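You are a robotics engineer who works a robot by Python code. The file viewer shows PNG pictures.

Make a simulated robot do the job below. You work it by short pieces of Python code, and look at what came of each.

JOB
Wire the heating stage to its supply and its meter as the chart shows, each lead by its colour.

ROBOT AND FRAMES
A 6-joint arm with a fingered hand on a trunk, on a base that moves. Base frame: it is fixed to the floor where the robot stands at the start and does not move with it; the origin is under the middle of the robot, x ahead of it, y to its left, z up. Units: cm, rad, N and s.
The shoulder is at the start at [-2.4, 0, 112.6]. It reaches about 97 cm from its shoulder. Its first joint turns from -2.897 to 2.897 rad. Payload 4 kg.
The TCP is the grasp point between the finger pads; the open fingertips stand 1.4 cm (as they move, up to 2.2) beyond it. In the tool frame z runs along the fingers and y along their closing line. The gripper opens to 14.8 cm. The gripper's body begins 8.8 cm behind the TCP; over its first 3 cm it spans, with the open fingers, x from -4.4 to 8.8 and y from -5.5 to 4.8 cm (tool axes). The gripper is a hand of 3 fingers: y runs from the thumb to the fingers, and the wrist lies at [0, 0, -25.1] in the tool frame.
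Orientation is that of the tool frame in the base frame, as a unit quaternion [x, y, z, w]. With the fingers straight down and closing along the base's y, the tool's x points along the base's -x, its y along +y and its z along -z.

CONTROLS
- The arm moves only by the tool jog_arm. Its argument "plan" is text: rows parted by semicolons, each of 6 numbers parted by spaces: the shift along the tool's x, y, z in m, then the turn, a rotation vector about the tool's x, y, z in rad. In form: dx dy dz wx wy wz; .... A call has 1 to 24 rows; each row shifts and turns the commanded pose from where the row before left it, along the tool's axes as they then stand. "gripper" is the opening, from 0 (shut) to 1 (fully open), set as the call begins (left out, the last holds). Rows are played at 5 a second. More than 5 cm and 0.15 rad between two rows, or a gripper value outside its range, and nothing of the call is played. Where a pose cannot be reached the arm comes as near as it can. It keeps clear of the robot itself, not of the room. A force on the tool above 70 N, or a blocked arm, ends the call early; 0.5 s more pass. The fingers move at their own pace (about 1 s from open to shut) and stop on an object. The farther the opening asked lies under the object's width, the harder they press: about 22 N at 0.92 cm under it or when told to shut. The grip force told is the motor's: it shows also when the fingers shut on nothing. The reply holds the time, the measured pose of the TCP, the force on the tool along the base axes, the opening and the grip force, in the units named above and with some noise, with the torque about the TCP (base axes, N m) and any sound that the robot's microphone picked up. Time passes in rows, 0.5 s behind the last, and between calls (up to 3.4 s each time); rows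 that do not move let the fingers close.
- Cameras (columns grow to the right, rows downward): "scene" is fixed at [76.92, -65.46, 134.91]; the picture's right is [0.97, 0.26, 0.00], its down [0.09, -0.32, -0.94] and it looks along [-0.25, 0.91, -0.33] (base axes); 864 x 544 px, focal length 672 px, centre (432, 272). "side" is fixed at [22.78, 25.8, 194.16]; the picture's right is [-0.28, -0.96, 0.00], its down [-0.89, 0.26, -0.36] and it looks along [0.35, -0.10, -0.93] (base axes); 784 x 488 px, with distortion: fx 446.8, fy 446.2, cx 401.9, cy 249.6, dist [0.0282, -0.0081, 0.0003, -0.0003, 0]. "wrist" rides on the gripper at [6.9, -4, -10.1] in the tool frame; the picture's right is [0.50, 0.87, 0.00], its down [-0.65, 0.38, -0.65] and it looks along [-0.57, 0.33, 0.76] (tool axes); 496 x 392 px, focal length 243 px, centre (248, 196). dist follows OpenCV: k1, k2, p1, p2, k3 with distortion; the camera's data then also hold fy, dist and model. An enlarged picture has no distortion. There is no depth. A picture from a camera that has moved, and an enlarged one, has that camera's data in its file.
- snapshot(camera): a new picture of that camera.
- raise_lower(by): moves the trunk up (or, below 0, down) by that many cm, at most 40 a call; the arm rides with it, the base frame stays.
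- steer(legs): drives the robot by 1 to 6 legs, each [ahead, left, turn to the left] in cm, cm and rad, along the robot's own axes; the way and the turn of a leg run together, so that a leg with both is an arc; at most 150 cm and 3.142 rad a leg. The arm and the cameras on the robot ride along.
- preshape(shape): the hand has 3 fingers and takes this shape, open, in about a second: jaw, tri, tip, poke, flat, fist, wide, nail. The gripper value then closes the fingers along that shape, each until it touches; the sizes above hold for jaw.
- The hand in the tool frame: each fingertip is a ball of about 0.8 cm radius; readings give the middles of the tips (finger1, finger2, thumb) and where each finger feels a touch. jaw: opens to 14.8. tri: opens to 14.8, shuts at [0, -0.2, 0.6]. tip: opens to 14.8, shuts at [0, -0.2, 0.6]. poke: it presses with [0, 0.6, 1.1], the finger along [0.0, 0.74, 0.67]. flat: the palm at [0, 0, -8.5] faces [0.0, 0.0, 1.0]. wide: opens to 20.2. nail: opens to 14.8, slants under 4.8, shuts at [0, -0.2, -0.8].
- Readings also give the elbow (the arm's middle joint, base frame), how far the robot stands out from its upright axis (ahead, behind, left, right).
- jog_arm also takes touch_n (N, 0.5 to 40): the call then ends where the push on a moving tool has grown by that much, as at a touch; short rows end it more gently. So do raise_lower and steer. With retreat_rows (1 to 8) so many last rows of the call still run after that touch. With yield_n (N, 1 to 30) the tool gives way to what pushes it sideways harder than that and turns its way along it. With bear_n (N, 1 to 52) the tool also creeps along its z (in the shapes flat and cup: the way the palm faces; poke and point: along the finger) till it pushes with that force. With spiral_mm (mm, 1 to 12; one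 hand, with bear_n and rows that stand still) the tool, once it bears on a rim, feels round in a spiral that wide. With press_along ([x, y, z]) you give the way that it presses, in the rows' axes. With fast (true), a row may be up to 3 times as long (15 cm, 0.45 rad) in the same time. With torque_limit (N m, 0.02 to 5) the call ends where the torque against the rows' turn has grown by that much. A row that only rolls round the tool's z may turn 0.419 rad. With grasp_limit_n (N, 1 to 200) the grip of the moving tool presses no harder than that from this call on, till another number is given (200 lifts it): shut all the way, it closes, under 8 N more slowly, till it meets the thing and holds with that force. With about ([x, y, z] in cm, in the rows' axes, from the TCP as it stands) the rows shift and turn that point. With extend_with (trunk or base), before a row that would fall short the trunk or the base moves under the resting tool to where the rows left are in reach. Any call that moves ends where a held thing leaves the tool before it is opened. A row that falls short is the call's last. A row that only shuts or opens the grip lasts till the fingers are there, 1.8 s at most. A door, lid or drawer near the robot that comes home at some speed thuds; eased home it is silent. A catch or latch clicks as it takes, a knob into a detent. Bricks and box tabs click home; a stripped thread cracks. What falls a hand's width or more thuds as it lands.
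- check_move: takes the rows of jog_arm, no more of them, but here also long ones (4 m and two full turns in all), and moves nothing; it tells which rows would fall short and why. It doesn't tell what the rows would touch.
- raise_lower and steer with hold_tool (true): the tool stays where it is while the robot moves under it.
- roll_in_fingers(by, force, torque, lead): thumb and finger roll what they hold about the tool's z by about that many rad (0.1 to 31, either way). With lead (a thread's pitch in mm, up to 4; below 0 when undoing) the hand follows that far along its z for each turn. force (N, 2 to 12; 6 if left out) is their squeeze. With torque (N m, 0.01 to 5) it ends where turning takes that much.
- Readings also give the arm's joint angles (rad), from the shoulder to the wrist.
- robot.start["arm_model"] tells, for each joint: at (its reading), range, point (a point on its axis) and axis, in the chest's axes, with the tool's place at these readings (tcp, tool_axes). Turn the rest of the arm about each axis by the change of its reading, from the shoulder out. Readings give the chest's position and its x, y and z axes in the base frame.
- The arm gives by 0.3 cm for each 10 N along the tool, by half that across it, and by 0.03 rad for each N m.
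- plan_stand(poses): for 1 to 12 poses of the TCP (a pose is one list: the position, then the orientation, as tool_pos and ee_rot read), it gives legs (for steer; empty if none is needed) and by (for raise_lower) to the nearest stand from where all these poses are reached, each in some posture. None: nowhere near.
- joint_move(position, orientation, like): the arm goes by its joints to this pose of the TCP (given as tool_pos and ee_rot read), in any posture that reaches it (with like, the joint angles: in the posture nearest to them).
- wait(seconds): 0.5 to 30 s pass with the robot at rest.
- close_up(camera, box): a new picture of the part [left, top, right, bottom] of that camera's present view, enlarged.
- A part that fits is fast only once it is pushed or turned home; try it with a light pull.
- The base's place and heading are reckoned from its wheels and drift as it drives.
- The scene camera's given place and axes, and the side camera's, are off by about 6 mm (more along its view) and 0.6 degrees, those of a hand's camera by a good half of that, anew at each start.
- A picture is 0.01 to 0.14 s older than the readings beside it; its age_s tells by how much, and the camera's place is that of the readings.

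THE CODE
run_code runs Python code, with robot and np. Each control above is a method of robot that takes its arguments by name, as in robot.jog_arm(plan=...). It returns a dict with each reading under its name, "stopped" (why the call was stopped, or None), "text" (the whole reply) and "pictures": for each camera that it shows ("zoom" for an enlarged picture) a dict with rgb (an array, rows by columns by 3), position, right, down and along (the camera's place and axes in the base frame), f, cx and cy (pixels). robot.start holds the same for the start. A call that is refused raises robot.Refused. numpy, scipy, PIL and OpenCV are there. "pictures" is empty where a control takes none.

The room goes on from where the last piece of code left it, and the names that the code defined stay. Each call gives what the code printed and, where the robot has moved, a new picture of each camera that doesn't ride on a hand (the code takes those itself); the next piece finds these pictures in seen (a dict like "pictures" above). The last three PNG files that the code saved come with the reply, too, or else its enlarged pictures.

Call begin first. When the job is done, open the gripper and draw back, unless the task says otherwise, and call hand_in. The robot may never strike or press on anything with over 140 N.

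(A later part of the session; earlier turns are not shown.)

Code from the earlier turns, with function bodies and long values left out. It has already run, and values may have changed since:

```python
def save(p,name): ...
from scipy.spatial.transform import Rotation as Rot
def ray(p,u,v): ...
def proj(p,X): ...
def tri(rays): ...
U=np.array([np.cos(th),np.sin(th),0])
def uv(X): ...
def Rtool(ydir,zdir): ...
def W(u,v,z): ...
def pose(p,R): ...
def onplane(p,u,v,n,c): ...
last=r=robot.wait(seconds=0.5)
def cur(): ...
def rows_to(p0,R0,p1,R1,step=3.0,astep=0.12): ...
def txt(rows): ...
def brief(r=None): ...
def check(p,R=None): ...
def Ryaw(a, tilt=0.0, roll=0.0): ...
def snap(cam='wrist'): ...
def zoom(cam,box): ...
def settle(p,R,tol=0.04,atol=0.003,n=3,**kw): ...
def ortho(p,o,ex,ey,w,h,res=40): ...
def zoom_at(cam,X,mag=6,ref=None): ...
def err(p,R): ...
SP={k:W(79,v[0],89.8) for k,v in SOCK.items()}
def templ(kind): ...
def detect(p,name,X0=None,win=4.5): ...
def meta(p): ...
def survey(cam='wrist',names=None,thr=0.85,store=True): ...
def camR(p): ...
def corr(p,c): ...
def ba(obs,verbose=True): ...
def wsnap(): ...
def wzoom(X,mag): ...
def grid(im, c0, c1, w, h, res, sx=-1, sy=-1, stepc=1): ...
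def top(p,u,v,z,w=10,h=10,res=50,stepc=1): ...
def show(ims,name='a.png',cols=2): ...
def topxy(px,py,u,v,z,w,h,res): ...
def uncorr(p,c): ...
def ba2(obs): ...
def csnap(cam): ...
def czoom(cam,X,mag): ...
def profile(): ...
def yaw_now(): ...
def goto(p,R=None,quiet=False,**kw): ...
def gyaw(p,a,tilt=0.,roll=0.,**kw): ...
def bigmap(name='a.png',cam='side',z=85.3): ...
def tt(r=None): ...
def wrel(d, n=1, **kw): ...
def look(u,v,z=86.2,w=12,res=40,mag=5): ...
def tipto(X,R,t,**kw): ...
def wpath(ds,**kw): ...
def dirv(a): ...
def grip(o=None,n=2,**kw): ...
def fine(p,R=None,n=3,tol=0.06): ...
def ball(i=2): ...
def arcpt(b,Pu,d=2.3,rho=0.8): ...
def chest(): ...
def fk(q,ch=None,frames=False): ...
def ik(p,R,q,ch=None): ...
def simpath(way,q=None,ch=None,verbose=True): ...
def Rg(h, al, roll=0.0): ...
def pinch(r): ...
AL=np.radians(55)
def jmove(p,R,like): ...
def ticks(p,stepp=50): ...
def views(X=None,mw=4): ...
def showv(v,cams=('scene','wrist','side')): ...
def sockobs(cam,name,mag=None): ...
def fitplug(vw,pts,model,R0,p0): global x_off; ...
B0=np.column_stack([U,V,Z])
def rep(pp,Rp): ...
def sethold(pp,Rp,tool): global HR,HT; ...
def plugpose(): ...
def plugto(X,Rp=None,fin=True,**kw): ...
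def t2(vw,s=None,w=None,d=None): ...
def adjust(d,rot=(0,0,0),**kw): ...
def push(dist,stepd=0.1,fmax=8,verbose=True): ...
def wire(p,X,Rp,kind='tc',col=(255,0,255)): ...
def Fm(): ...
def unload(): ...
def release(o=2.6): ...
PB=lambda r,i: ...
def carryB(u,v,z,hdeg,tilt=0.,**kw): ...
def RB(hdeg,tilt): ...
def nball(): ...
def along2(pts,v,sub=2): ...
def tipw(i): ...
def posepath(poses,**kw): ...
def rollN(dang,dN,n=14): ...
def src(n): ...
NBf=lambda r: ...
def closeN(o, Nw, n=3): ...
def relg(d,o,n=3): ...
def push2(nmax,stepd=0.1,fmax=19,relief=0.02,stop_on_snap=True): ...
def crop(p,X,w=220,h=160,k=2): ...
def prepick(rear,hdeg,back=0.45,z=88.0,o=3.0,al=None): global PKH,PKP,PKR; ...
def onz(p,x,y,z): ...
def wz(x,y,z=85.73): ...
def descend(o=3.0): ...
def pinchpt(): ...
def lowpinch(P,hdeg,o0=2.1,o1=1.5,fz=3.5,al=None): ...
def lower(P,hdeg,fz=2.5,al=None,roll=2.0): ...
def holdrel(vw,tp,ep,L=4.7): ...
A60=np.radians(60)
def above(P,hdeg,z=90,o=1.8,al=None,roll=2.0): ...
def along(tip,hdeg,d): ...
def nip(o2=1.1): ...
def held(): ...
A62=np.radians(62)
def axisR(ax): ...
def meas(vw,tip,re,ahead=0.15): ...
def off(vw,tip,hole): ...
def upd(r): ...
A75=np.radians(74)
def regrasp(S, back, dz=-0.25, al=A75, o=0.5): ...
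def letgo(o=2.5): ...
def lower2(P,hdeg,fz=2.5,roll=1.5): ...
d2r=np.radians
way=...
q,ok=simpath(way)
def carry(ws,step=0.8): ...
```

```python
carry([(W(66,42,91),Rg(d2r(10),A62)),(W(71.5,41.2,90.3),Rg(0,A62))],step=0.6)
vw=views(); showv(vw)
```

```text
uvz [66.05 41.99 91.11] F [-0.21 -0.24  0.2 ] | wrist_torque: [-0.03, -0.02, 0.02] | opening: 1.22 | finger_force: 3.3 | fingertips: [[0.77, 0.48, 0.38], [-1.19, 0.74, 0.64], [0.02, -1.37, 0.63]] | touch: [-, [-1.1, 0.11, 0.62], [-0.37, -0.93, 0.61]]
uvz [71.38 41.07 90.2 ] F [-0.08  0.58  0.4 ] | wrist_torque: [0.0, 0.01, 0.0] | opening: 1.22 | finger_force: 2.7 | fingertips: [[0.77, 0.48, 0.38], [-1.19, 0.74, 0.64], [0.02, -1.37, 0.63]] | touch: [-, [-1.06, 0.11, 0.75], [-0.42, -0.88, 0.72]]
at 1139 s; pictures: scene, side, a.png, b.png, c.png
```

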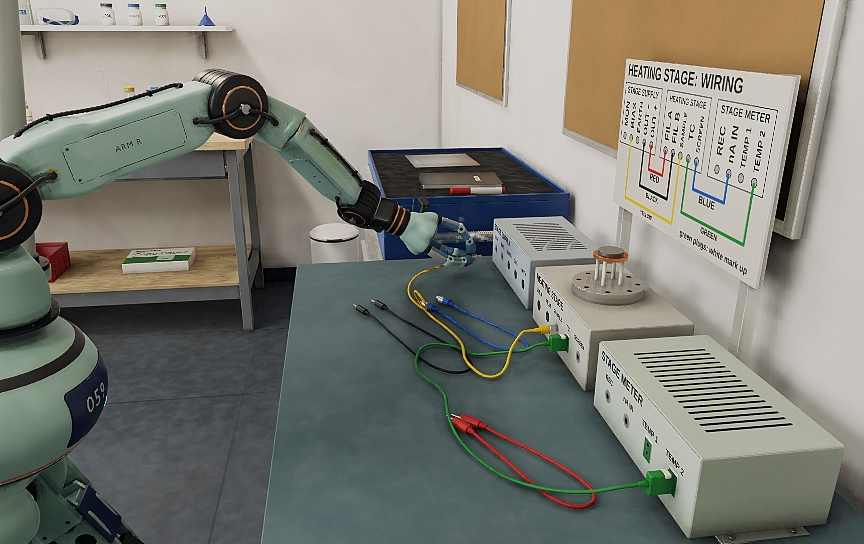

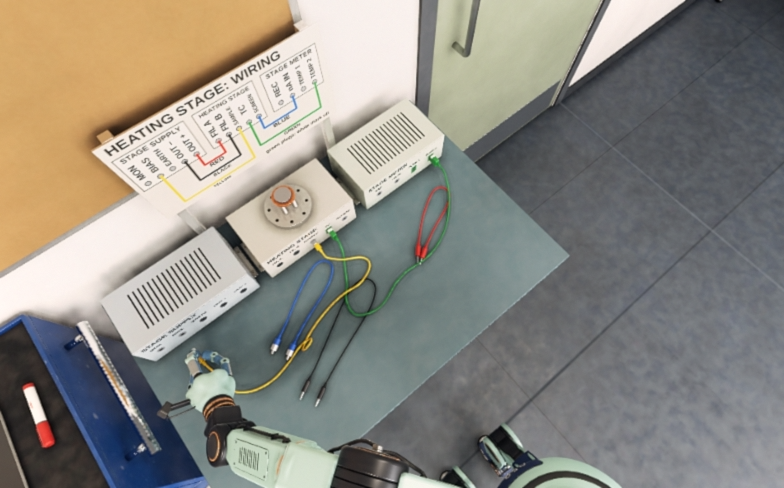

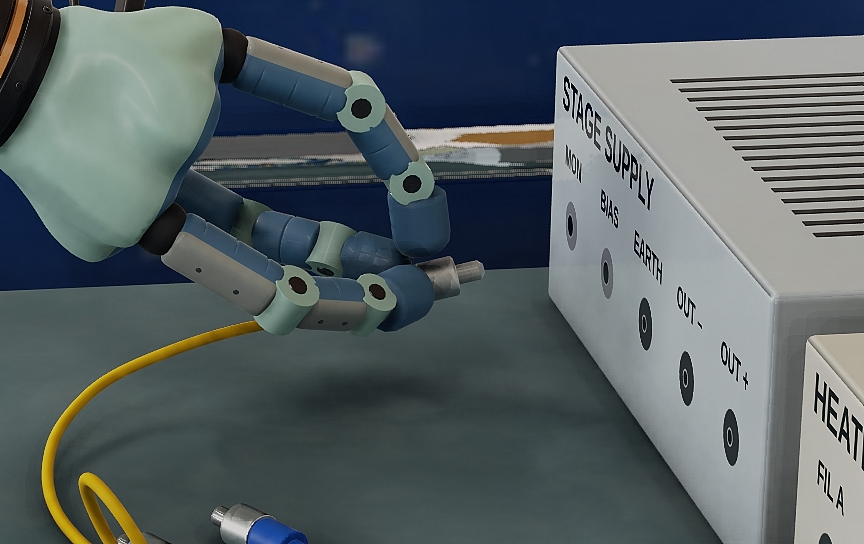

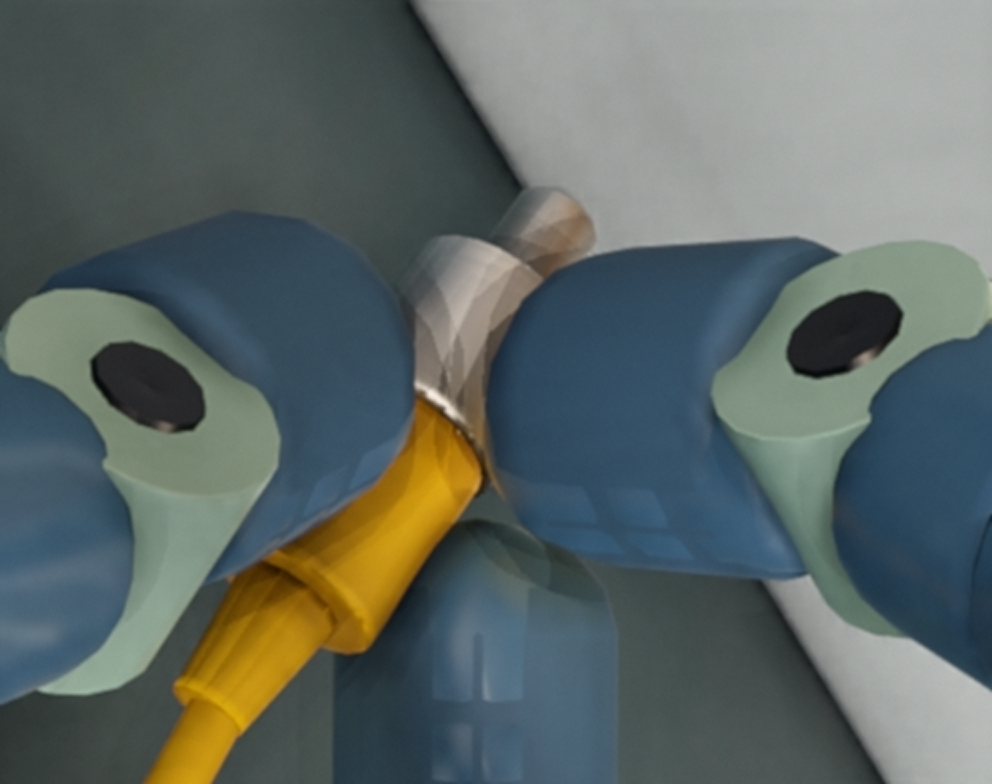

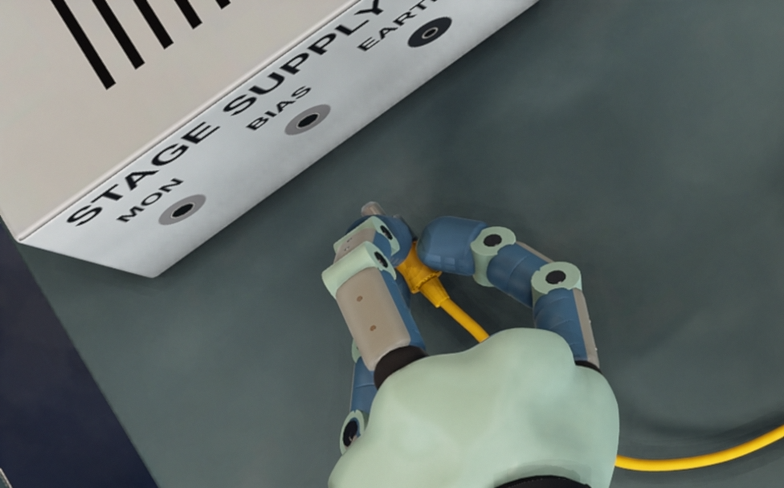

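```python
meas(vw,dict(s=(480,269),w=(553,220),d=(369,207)),dict(w=(209,707),d=(443,303)))
Sb=t2(vw,s=(606,273),d=(307,120))[0]; print(uv(Sb),uv(SP['BIAS']))
S=SP['BIAS']
Rt=B0@HR.T; print('alpha',np.degrees(np.arccos(-Rt[2,2])))
simpath([(S-0.8*U-Rt@HT,Rt),(S+1.1*U-Rt@HT,Rt)])
```

```text
tip [74.51 41.15 89.35] [0.14, 0.15, 0.16] re [69.98 40.91 88.22] [0.02, 0.02] L 4.68
tip [74.66 41.16 89.38] rot(u,v,z) deg [  0.   -13.92   3.  ]
[79.14 41.24 89.07] [79.12 41.19 89.06]
alpha 48.16319566122688
[75.34 41.27 90.64] q [-0.59  1.24  0.65  2.17 -0.63 -0.82] maxstep 0.36 min|q6| 0.55 
[77.24 41.27 90.64] q [-0.58  1.38  0.35  2.33 -0.72 -1.03] maxstep 0.19 min|q6| 0.66
at 1139 s; pictures: none, as the robot has not moved
```

```python
def Bp(up=0,left=0): return Rot.from_rotvec(W(0,-d2r(up),d2r(left))).as_matrix()@B0
plugto(S-3.0*U,Bp(4),step=0.4,astep=0.03,fin=False)
plugto(S-0.8*U,Bp(4),step=0.3,astep=0.02)
tt(); rep(*plugpose())
vw=views(S-1.5*U); showv(vw)
```

```text
uvz [73.17 41.29 90.42] F(uvz) [ 0.37 -0.16  1.  ] open 1.23 ff 3.0 stop None
uvz [75.15 41.34 90.56] F(uvz) [-0.32  0.03 -0.5 ] open 1.23 ff 3.2 stop None
uvz [75.32 41.27 90.24] F [-0.32 -0.73 -1.2 ] | wrist_torque: [-0.01, -0.02, -0.02] | opening: 1.23 | finger_force: 3.1 | fingertips: [[0.77, 0.48, 0.38], [-1.13, 0.7, 0.51], [0.02, -1.37, 0.63]] | touch: [-, [-1.06, 0.19, 0.72], [-0.41, -0.92, 0.71]]
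tip [78.41 41.18 88.87] rot(u,v,z) deg [-0.01 -3.98 -0.25]
at 1144 s; pictures: scene, side, a.png, b.png, c.png
```

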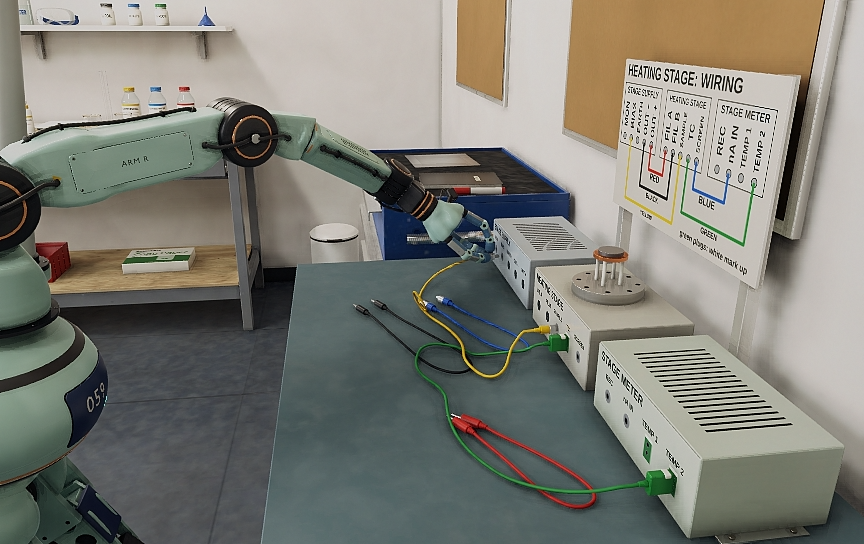

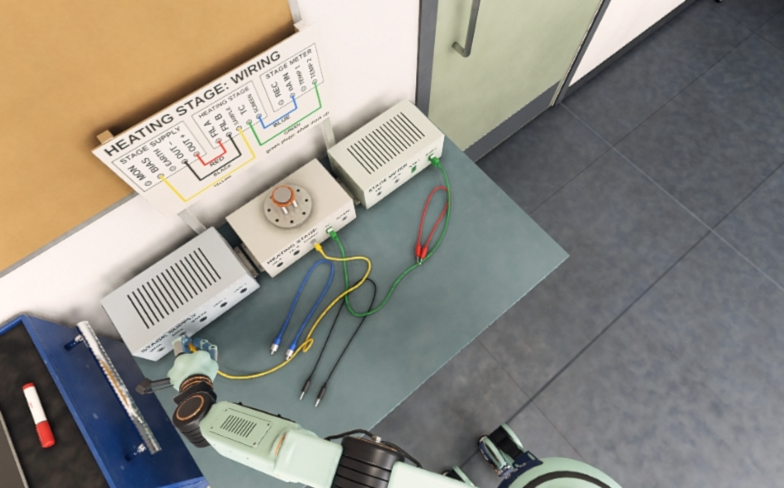

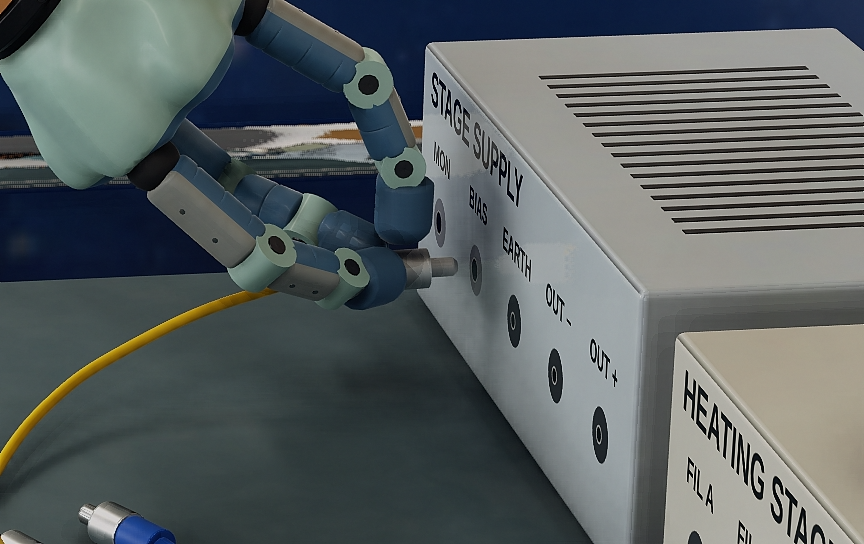

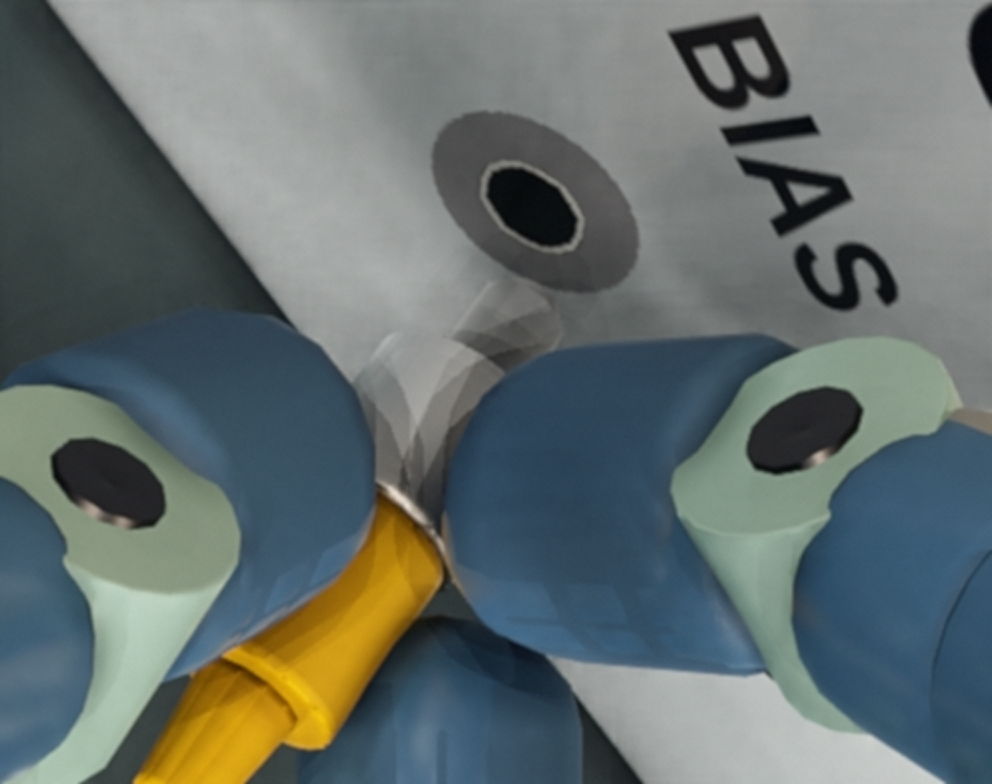

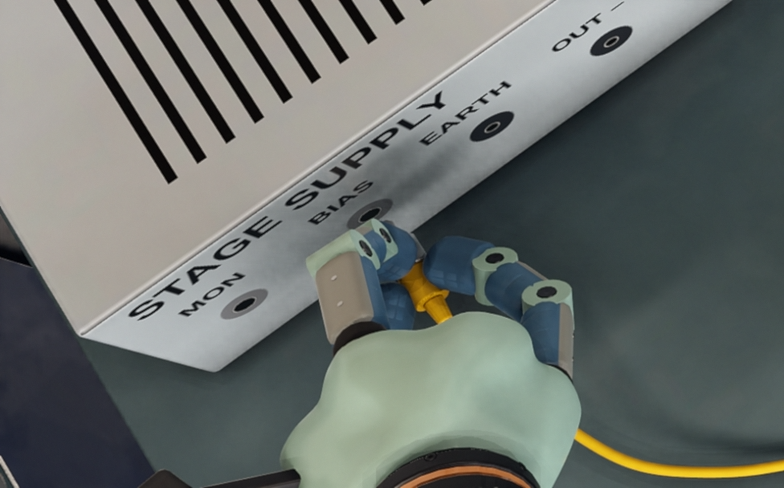

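```python
d=off(vw,dict(s=(454,266),w=(520,315)),dict(s=(475,270),w=(532,206)))
wrel((d[0]-0.45,d[1],d[2]),3)
vw=views(S-1.5*U); showv(vw,cams=('scene','wrist'))
```

```text
tip [78.32 41.4  89.13] hole [79.19 41.7  88.85] off [ 0.87  0.3  -0.28]
at 1145 s; pictures: scene, side, a.png, b.png
```

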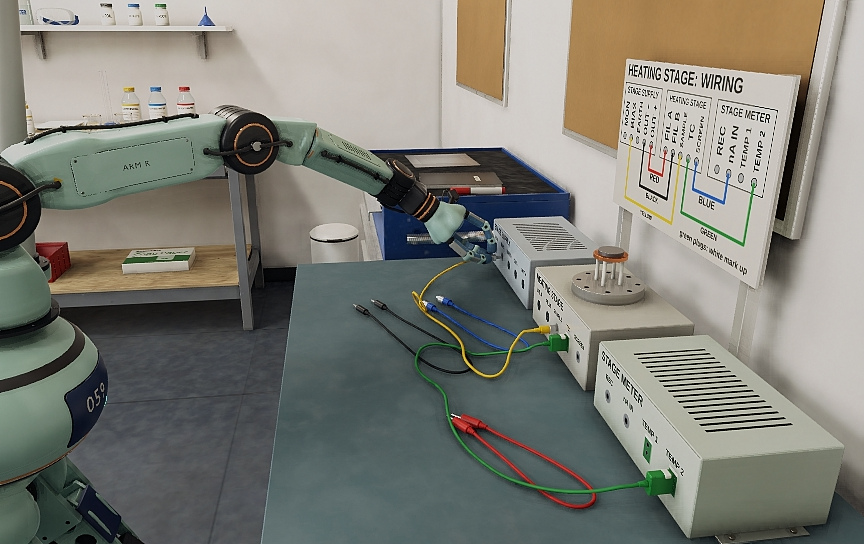

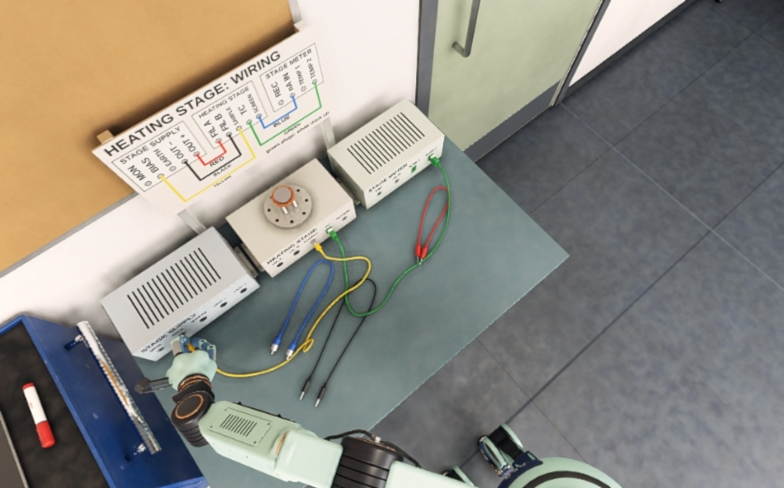

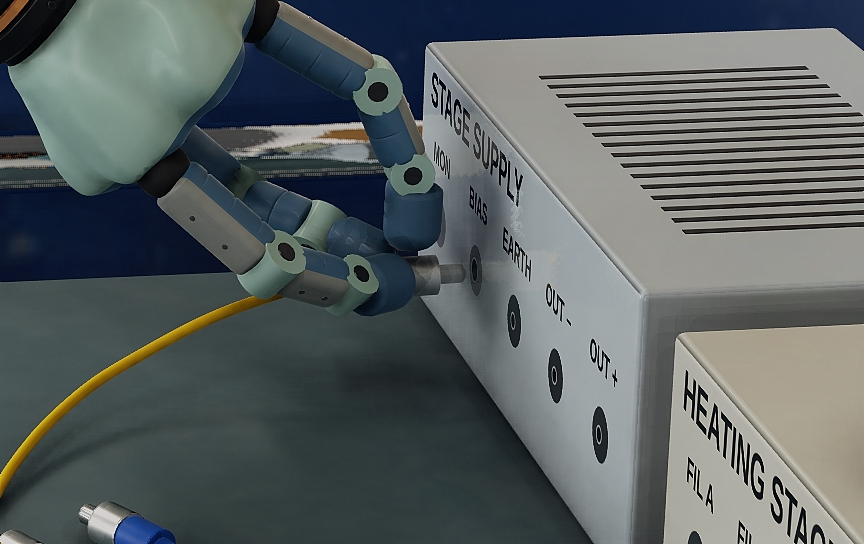

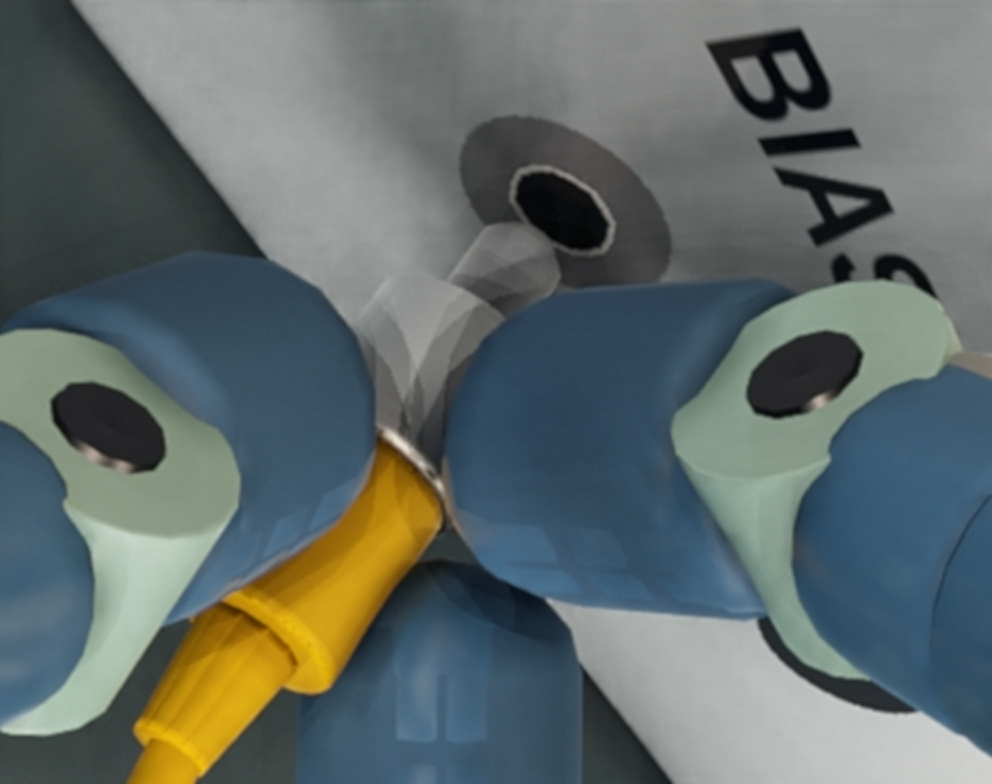

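```python
d=off(vw,dict(s=(462,272),w=(520,256)),dict(s=(475,270),w=(563,210)))
wrel((0.2,d[1],d[2]),2)
push2(14,0.1,5.0,relief=0.03); tt()
vw=views(S-1.5*U); showv(vw,cams=('scene','wrist'))
```

```text
tip [78.7  41.56 88.86] hole [79.19 41.53 88.94] off [ 0.49 -0.02  0.07]
[79.27 41.46 88.84] F [-0.2  -0.15 -0.3 ] ff 3.2  
[79.19 41.56 88.83] F [-0.55  0.07 -0.18] ff 2.6  
[79.37 41.48 88.95] F [-1.25 -0.06 -0.15] ff 3.1  
[79.32 41.39 88.8 ] F [-2.24 -0.23  0.24] ff 3.1  
[79.35 41.39 88.84] F [-2.46  0.01  0.04] ff 3.7  
[79.58 41.42 88.99] F [-2.4  -0.32 -0.2 ] ff 3.4  
[79.51 41.44 88.87] F [-1.93 -0.05  0.26] ff 2.7  
[79.56 41.43 88.9 ] F [-1.96  0.03  0.28] ff 3.4  
[79.94 41.53 88.83] F [-1.19 -0.35  0.04] ff 2.5  
   !!! stopped in row 4: the held thing left the tool; the commanded pose is now the measured one
[79.9  41.49 88.9 ] F [-0.37 -0.42  0.14] ff 0.0  stopped in row 4: the held thing left the tool; the commanded pose is now the measured one
uvz [76.82 41.58 90.27] F [-0.37 -0.42  0.14] | wrist_torque: [-0.04, 0.0, 0.01] | opening: 1.08 | finger_force: 0.0 | fingertips: [[1.15, 0.68, 0.64], [-1.23, 0.68, 0.57], [0.0, -1.35, 0.61]] | stopped in row 4: the held thing left the tool; the commanded pose is now the measured one
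at 1156 s; pictures: scene, side, a.png, b.png
```

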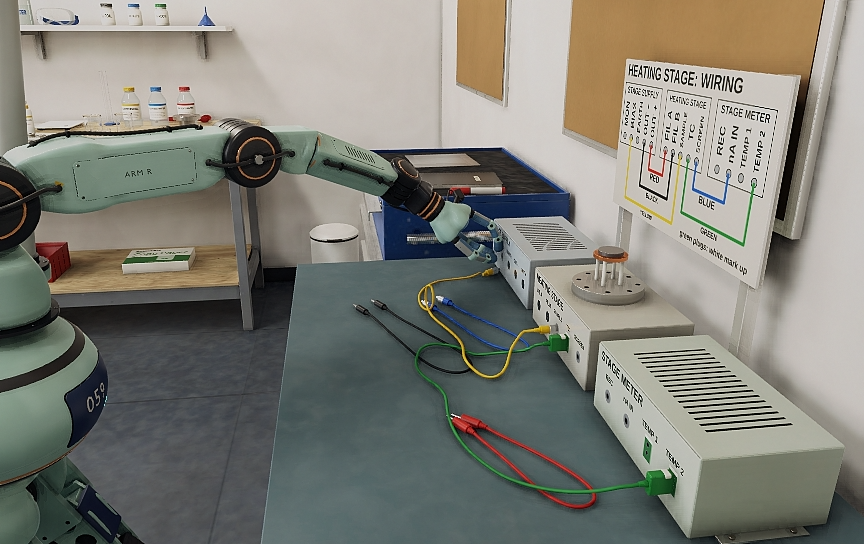

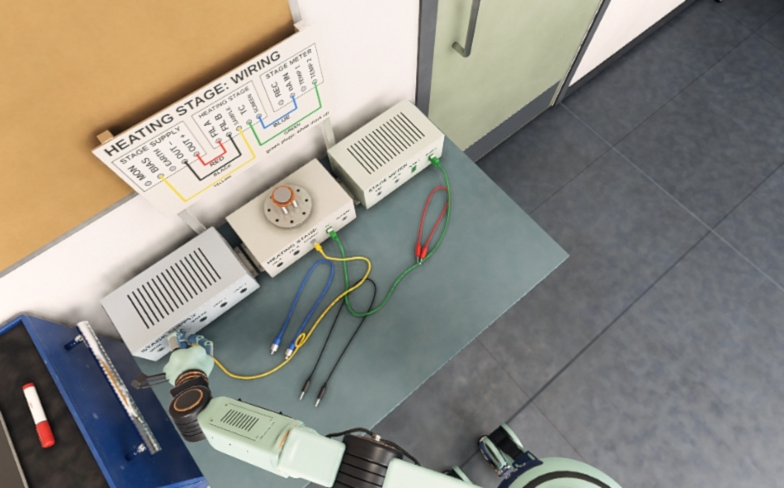

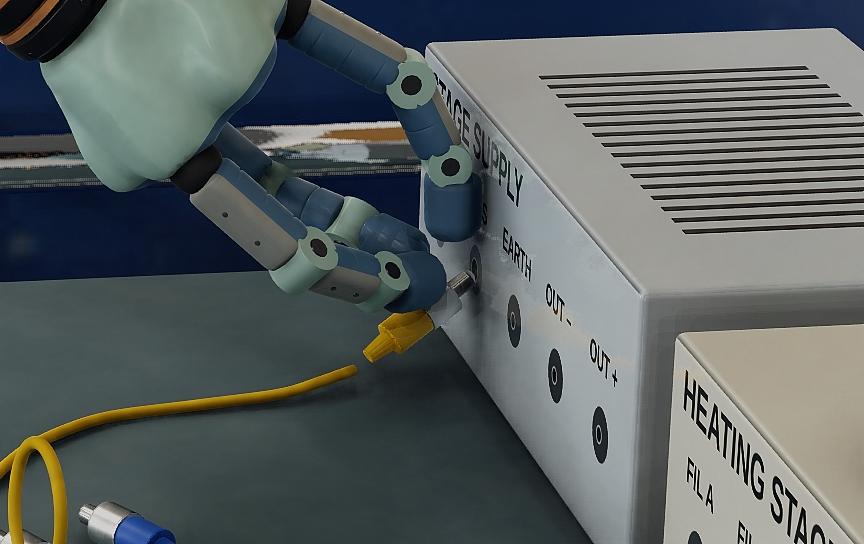

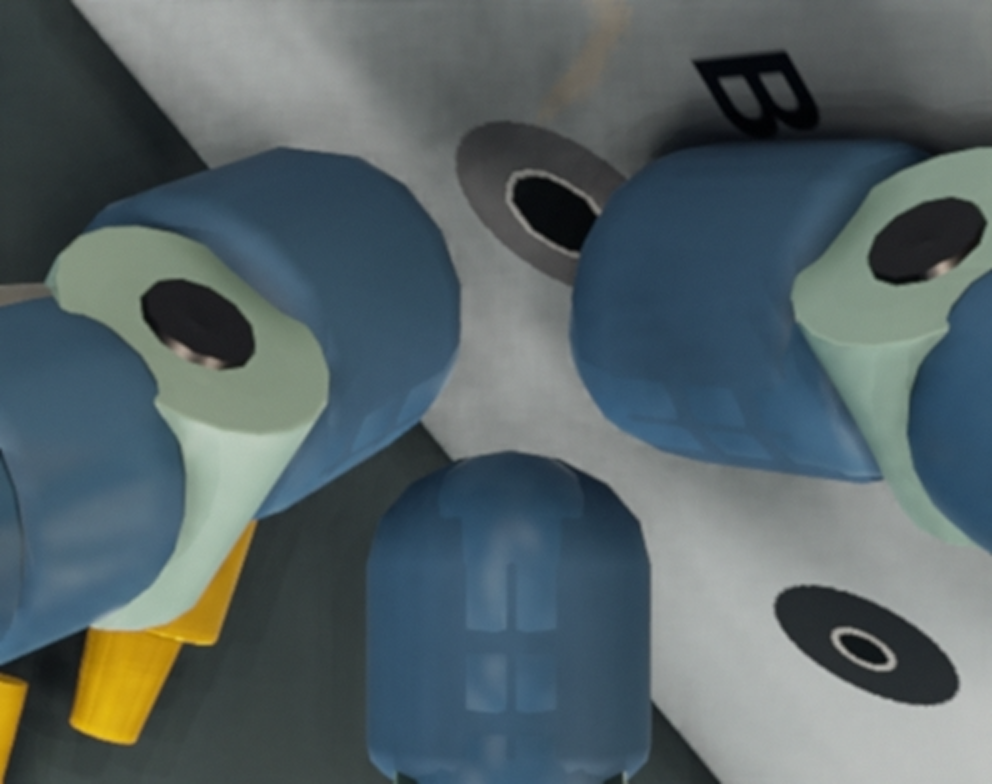

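```python
wrel((-3,0,1),4); wrel((-4,-3,6),4)
upd(robot.wait(seconds=3))
vw=views(W(76,41,86)); showv(vw,cams=('scene','side'))
```

```text
at 1162 s; pictures: scene, side, a.png, b.png
```

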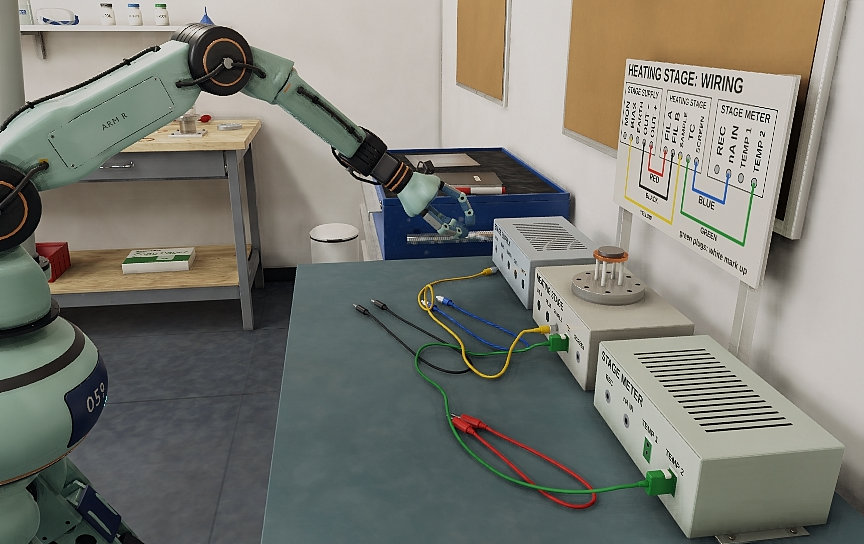

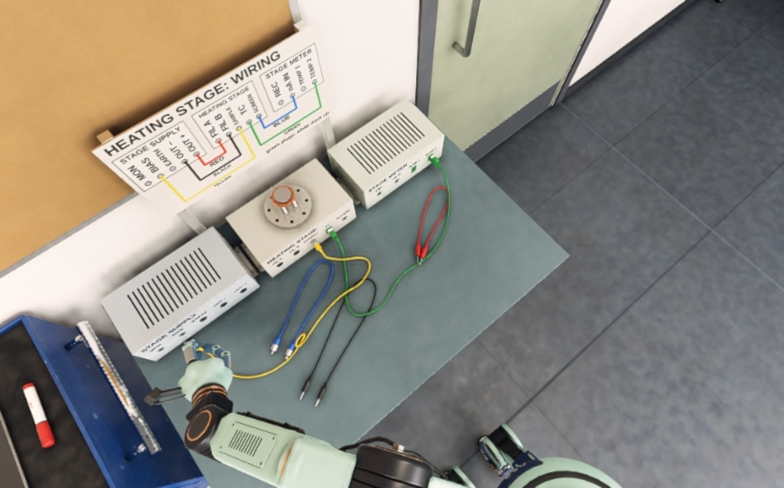

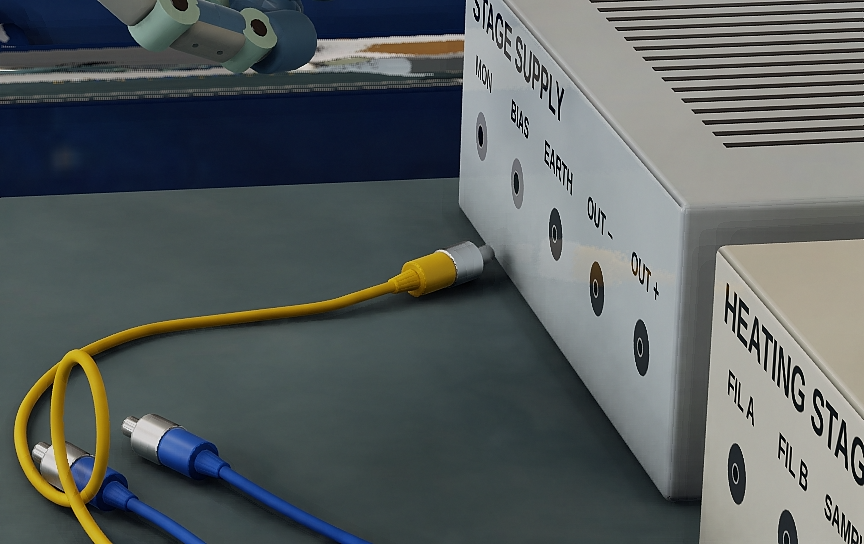

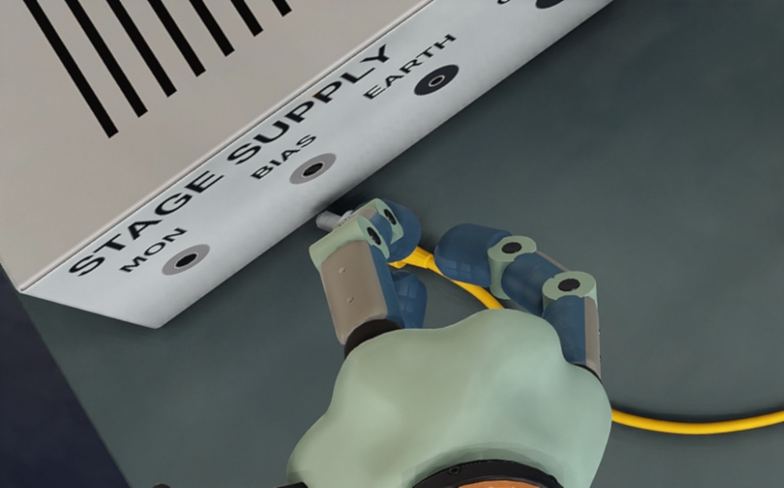

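```python
t=t2(vw,s=(490,252),d=(321,218))[0]; e=t2(vw,s=(393,285),d=(432,262))[0]
print(uv(t),uv(e)); t=uv(t); e=uv(e)
hd=float(np.degrees(np.arctan2(*(t-e)[[1,0]]))); P=along(t,hd,3.2); print(P,hd)
above(P,hd,z=88.0)
vw=views(W(*P,86)); showv(vw)
```

```text
[78.6  42.69 85.98] [74.44 40.21 85.82]
[75.85 41.05] 30.72540135330021
[75.86 41.01 94.05] q [-0.43  1.04  1.04 -1.57 -0.09  2.54] maxstep 1.88 min|q6| 0.03 
[75.86 41.01 89.05] q [-0.42  1.13  1.   -1.03 -0.1   1.99] maxstep 0.32 min|q6| 0.09 
[75.86 41.01 86.85] q [-0.42  1.18  0.97 -0.9  -0.12  1.86] maxstep 0.07 min|q6| 0.11 
uvz [76.01 40.8  89.31] F [ 0.25 -1.2  -0.3 ] | wrist_torque: [0.02, 0.03, 0.0] | opening: 1.81 | finger_force: 0.0 | fingertips: [[1.44, 0.92, 0.57], [-1.56, 0.8, 0.58], [0.01, -1.68, 0.65]]
at 1169 s; pictures: scene, side, a.png, b.png, c.png
```

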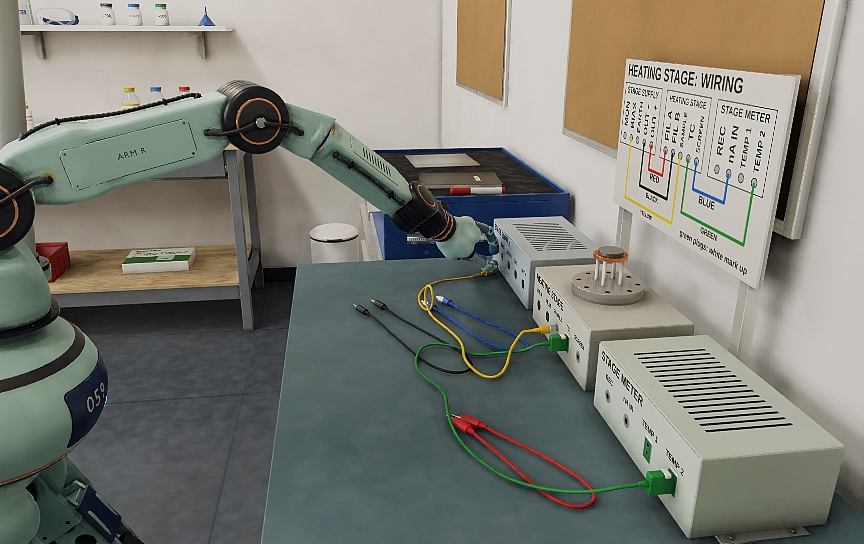

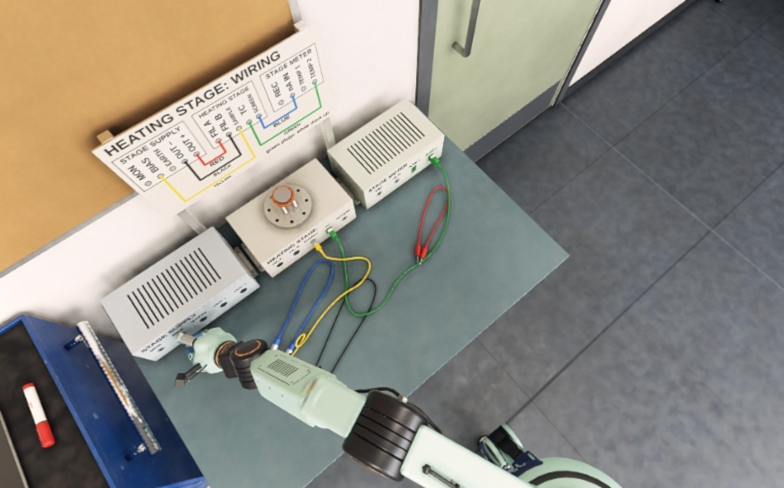

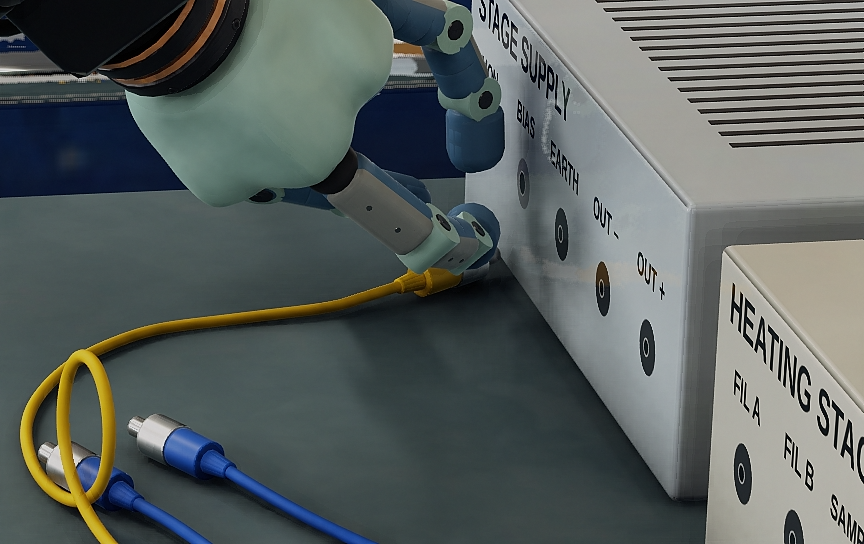

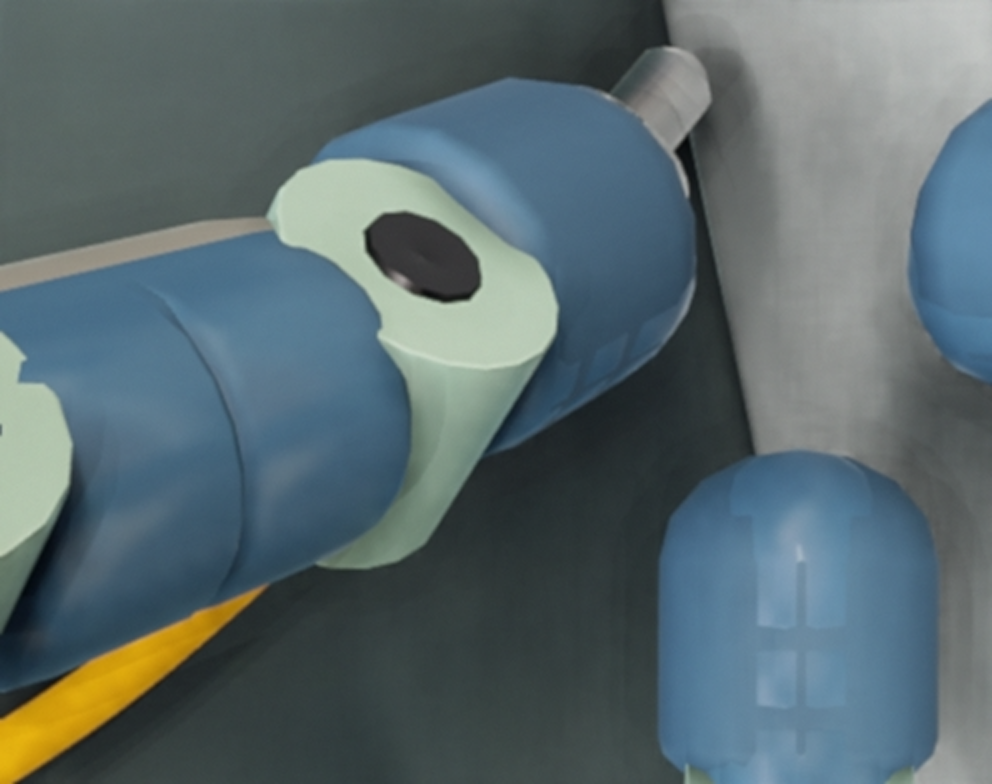

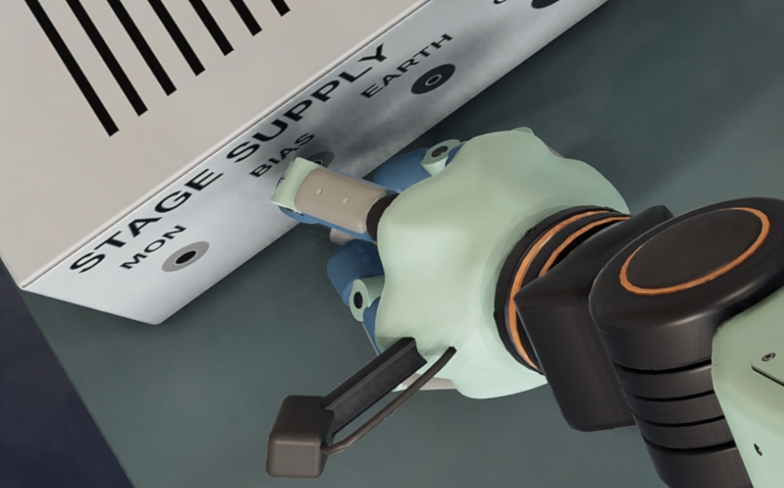

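```python
print(last['joint angles'])
tw=wz(678,72,85.85); print(tw, uv(t2(vw,s=(496,252),w=(678,72))[0]))
P2=along(tw,hd,3.15); print(P,P2)
def lower(P,hdeg,fz=2.5,al=None,roll=1.5,z0=85.0):
    al=AL if al is None else al
    R=Rg(np.radians(hdeg),al,np.radians(roll)); pt=pinchpt()
    tipto(W(P[0],P[1],z0+2.2),R,pt,step=0.5,quiet=True,touch_n=4)
    fine(W(P[0],P[1],z0+2.0)-R@pt,R,n=2,tol=0.08)
    tipto(W(P[0],P[1],z0+1.15),R,pt,step=0.12,quiet=True,touch_n=3)
    print('at',[tipw(i) for i in range(3)])
    for i in range(8):
        F=Fm()
        if F[2]>fz or (tipw(1)[2]+tipw(2)[2])/2<z0+0.65: break
        wrel((0,0,-0.1),2)
    tt(); print('down',[tipw(i) for i in range(3)])
lower((P+P2)/2,hd,z0=85.15)
vw=views(); showv(vw)
```

```text
[-0.421, 1.129, 0.0, 1.002, 2.117, 0.105, -1.159]
[78.48 43.06 85.85] [78.62 43.07 85.79]
[75.85 41.05] [75.77 41.45]
at [array([77.1 , 41.95, 88.39]), array([76.48, 40.04, 86.16]), array([75.1 , 42.62, 86.31])]
uvz [75.82 41.44 86.91] F [-0.5  -0.11  3.76] | wrist_torque: [-0.02, 0.01, 0.04] | opening: 1.78 | finger_force: 0.1 | fingertips: [[1.44, 0.92, 0.57], [-1.43, 0.71, 0.63], [0.01, -1.68, 0.65]] | touch: [-, [-2.11, 0.67, 1.15], [-0.46, -1.74, 1.61]]
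down [array([77.12, 42.09, 87.99]), array([76.5 , 40.34, 85.79]), array([75.11, 42.76, 85.9 ])]
at 1182 s; pictures: scene, side, a.png, b.png, c.png
```

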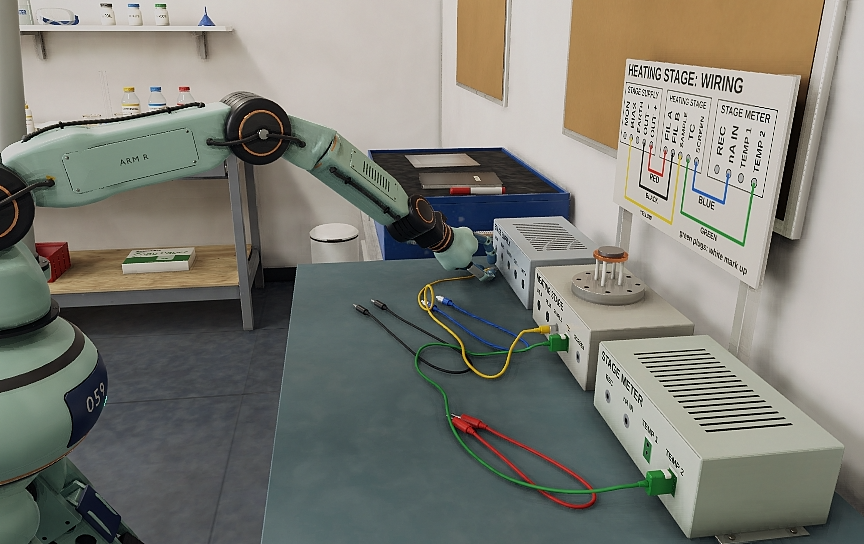

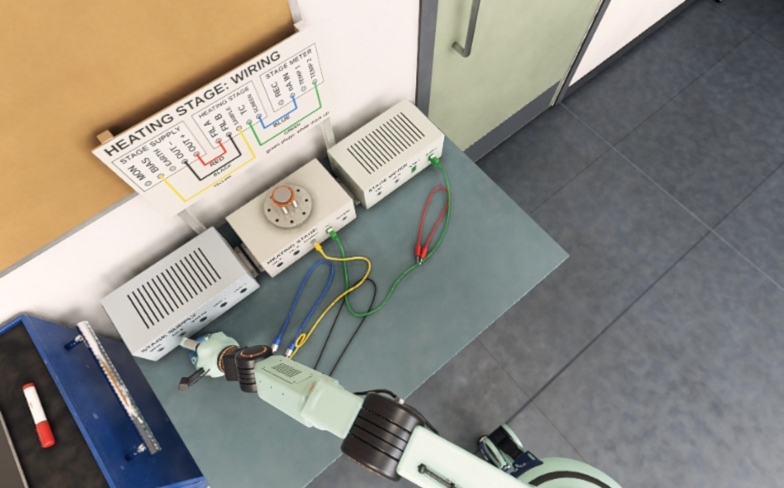

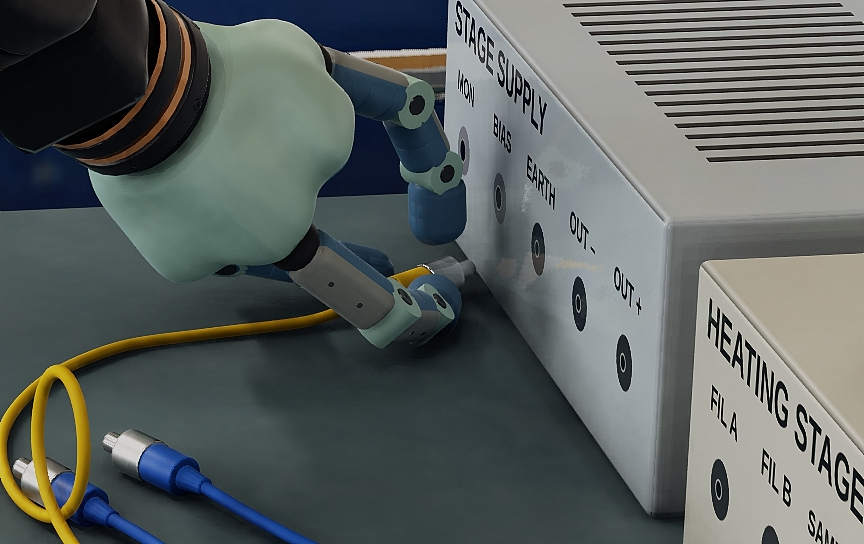

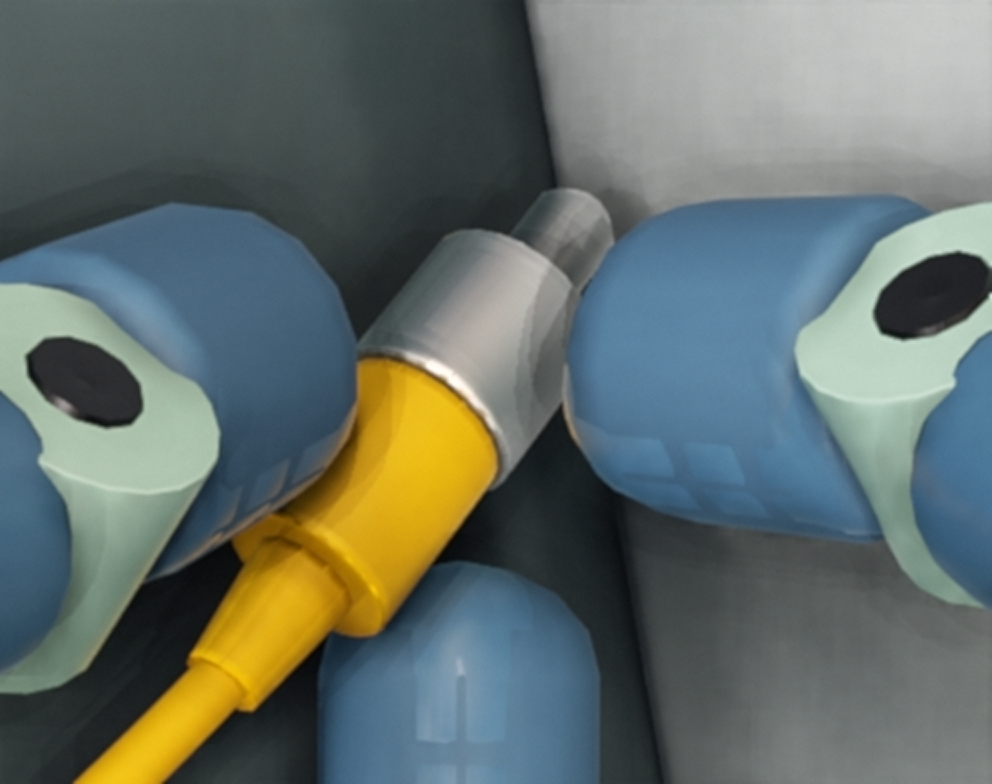

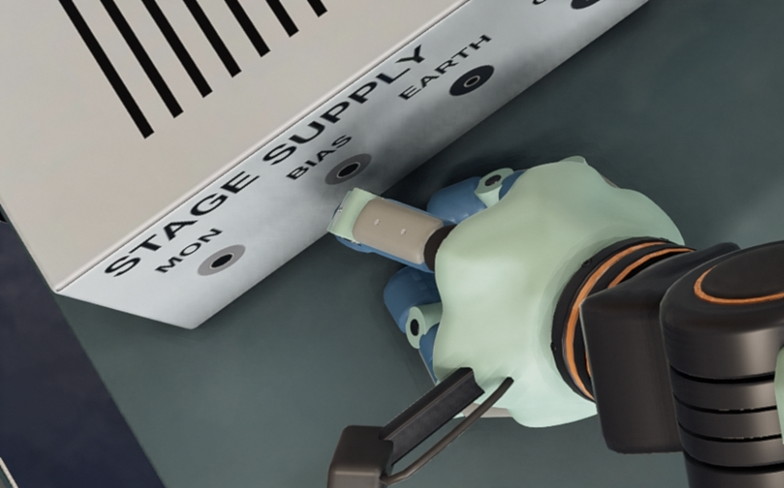

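```python
def jpath(qs,n=16):
    # poses along joint interpolation, offset so the first equals the present pose
    q0=np.array(last['joint angles'],float); p0,R0=cur(); pf,Rf=fk(q0); dp=p0-pf; dR=R0@Rot.from_matrix(Rf).as_matrix().T
    out=[]; qa=q0
    for qb in qs:
        for i in range(1,n+1):
            p,R=fk(qa+(qb-qa)*i/n); out.append((p+dp,dR@Rot.from_matrix(R).as_matrix()))
        qa=qb
    return out
def desc(p,R):
    z=uv(R[:,2]); return uv(p),round(np.degrees(np.arctan2(z[1],z[0]))),round(np.degrees(np.arccos(-z[2])))
q0=np.array(last['joint angles']); print(q0)
qt,e=ik(W(71,41.2,90.6),Rg(0,d2r(56)),[-0.6,1.1,0,1.0,1.5,-0.6,0]); print(qt,e)
p1,R1=cur()
qm,e=ik(p1+W(-0.3,0,1.5),R1,q0); print(qm,e)
for p,R in jpath([qm,qt],6): print(desc(p,R), np.degrees(uv(Rot.from_matrix(R@Rg(np.arctan2(uv(R[:,2])[1],uv(R[:,2])[0]),np.arccos(-R[2,2])).T).as_rotvec())))
```

```text
[-0.43  1.18  0.    0.98  2.33  0.11 -1.37]
[-0.63  1.08  0.    1.11  1.48 -0.55 -0.1 ] 3.925532087531753e-07
[-0.43  1.14  0.    1.    2.32  0.11 -1.36] 2.7323459365992262e-05
(array([75.79, 41.48, 87.18]), 32, 55) [ 1.44  0.9  -1.17]
(array([75.77, 41.51, 87.45]), 32, 55) [ 1.44  0.89 -1.17]
(array([75.74, 41.54, 87.72]), 32, 55) [ 1.44  0.89 -1.17]
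(array([75.71, 41.57, 87.99]), 32, 55) [ 1.44  0.89 -1.17]
(array([75.67, 41.61, 88.26]), 32, 55) [ 1.43  0.89 -1.16]
(array([75.64, 41.64, 88.52]), 32, 55) [ 1.43  0.89 -1.16]
(array([73.92, 41.92, 87.1 ]), 29, 50) [ 2.12  1.16 -2.  ]
(array([72.61, 41.79, 86.33]), 23, 47) [ 1.69  0.73 -1.71]
(array([71.75, 41.47, 86.29]), 17, 46) [ 0.53  0.16 -0.53]
(array([71.28, 41.17, 87.01]), 10, 47) [-0.68 -0.12  0.64]
(array([71.12, 41.09, 88.5 ]), 4, 51) [-1.07 -0.07  0.88]
(array([71.12, 41.39, 90.71]), 0, 56) [ 0.06  0.   -0.04]
at 1182 s; pictures: none, as the robot has not moved
```

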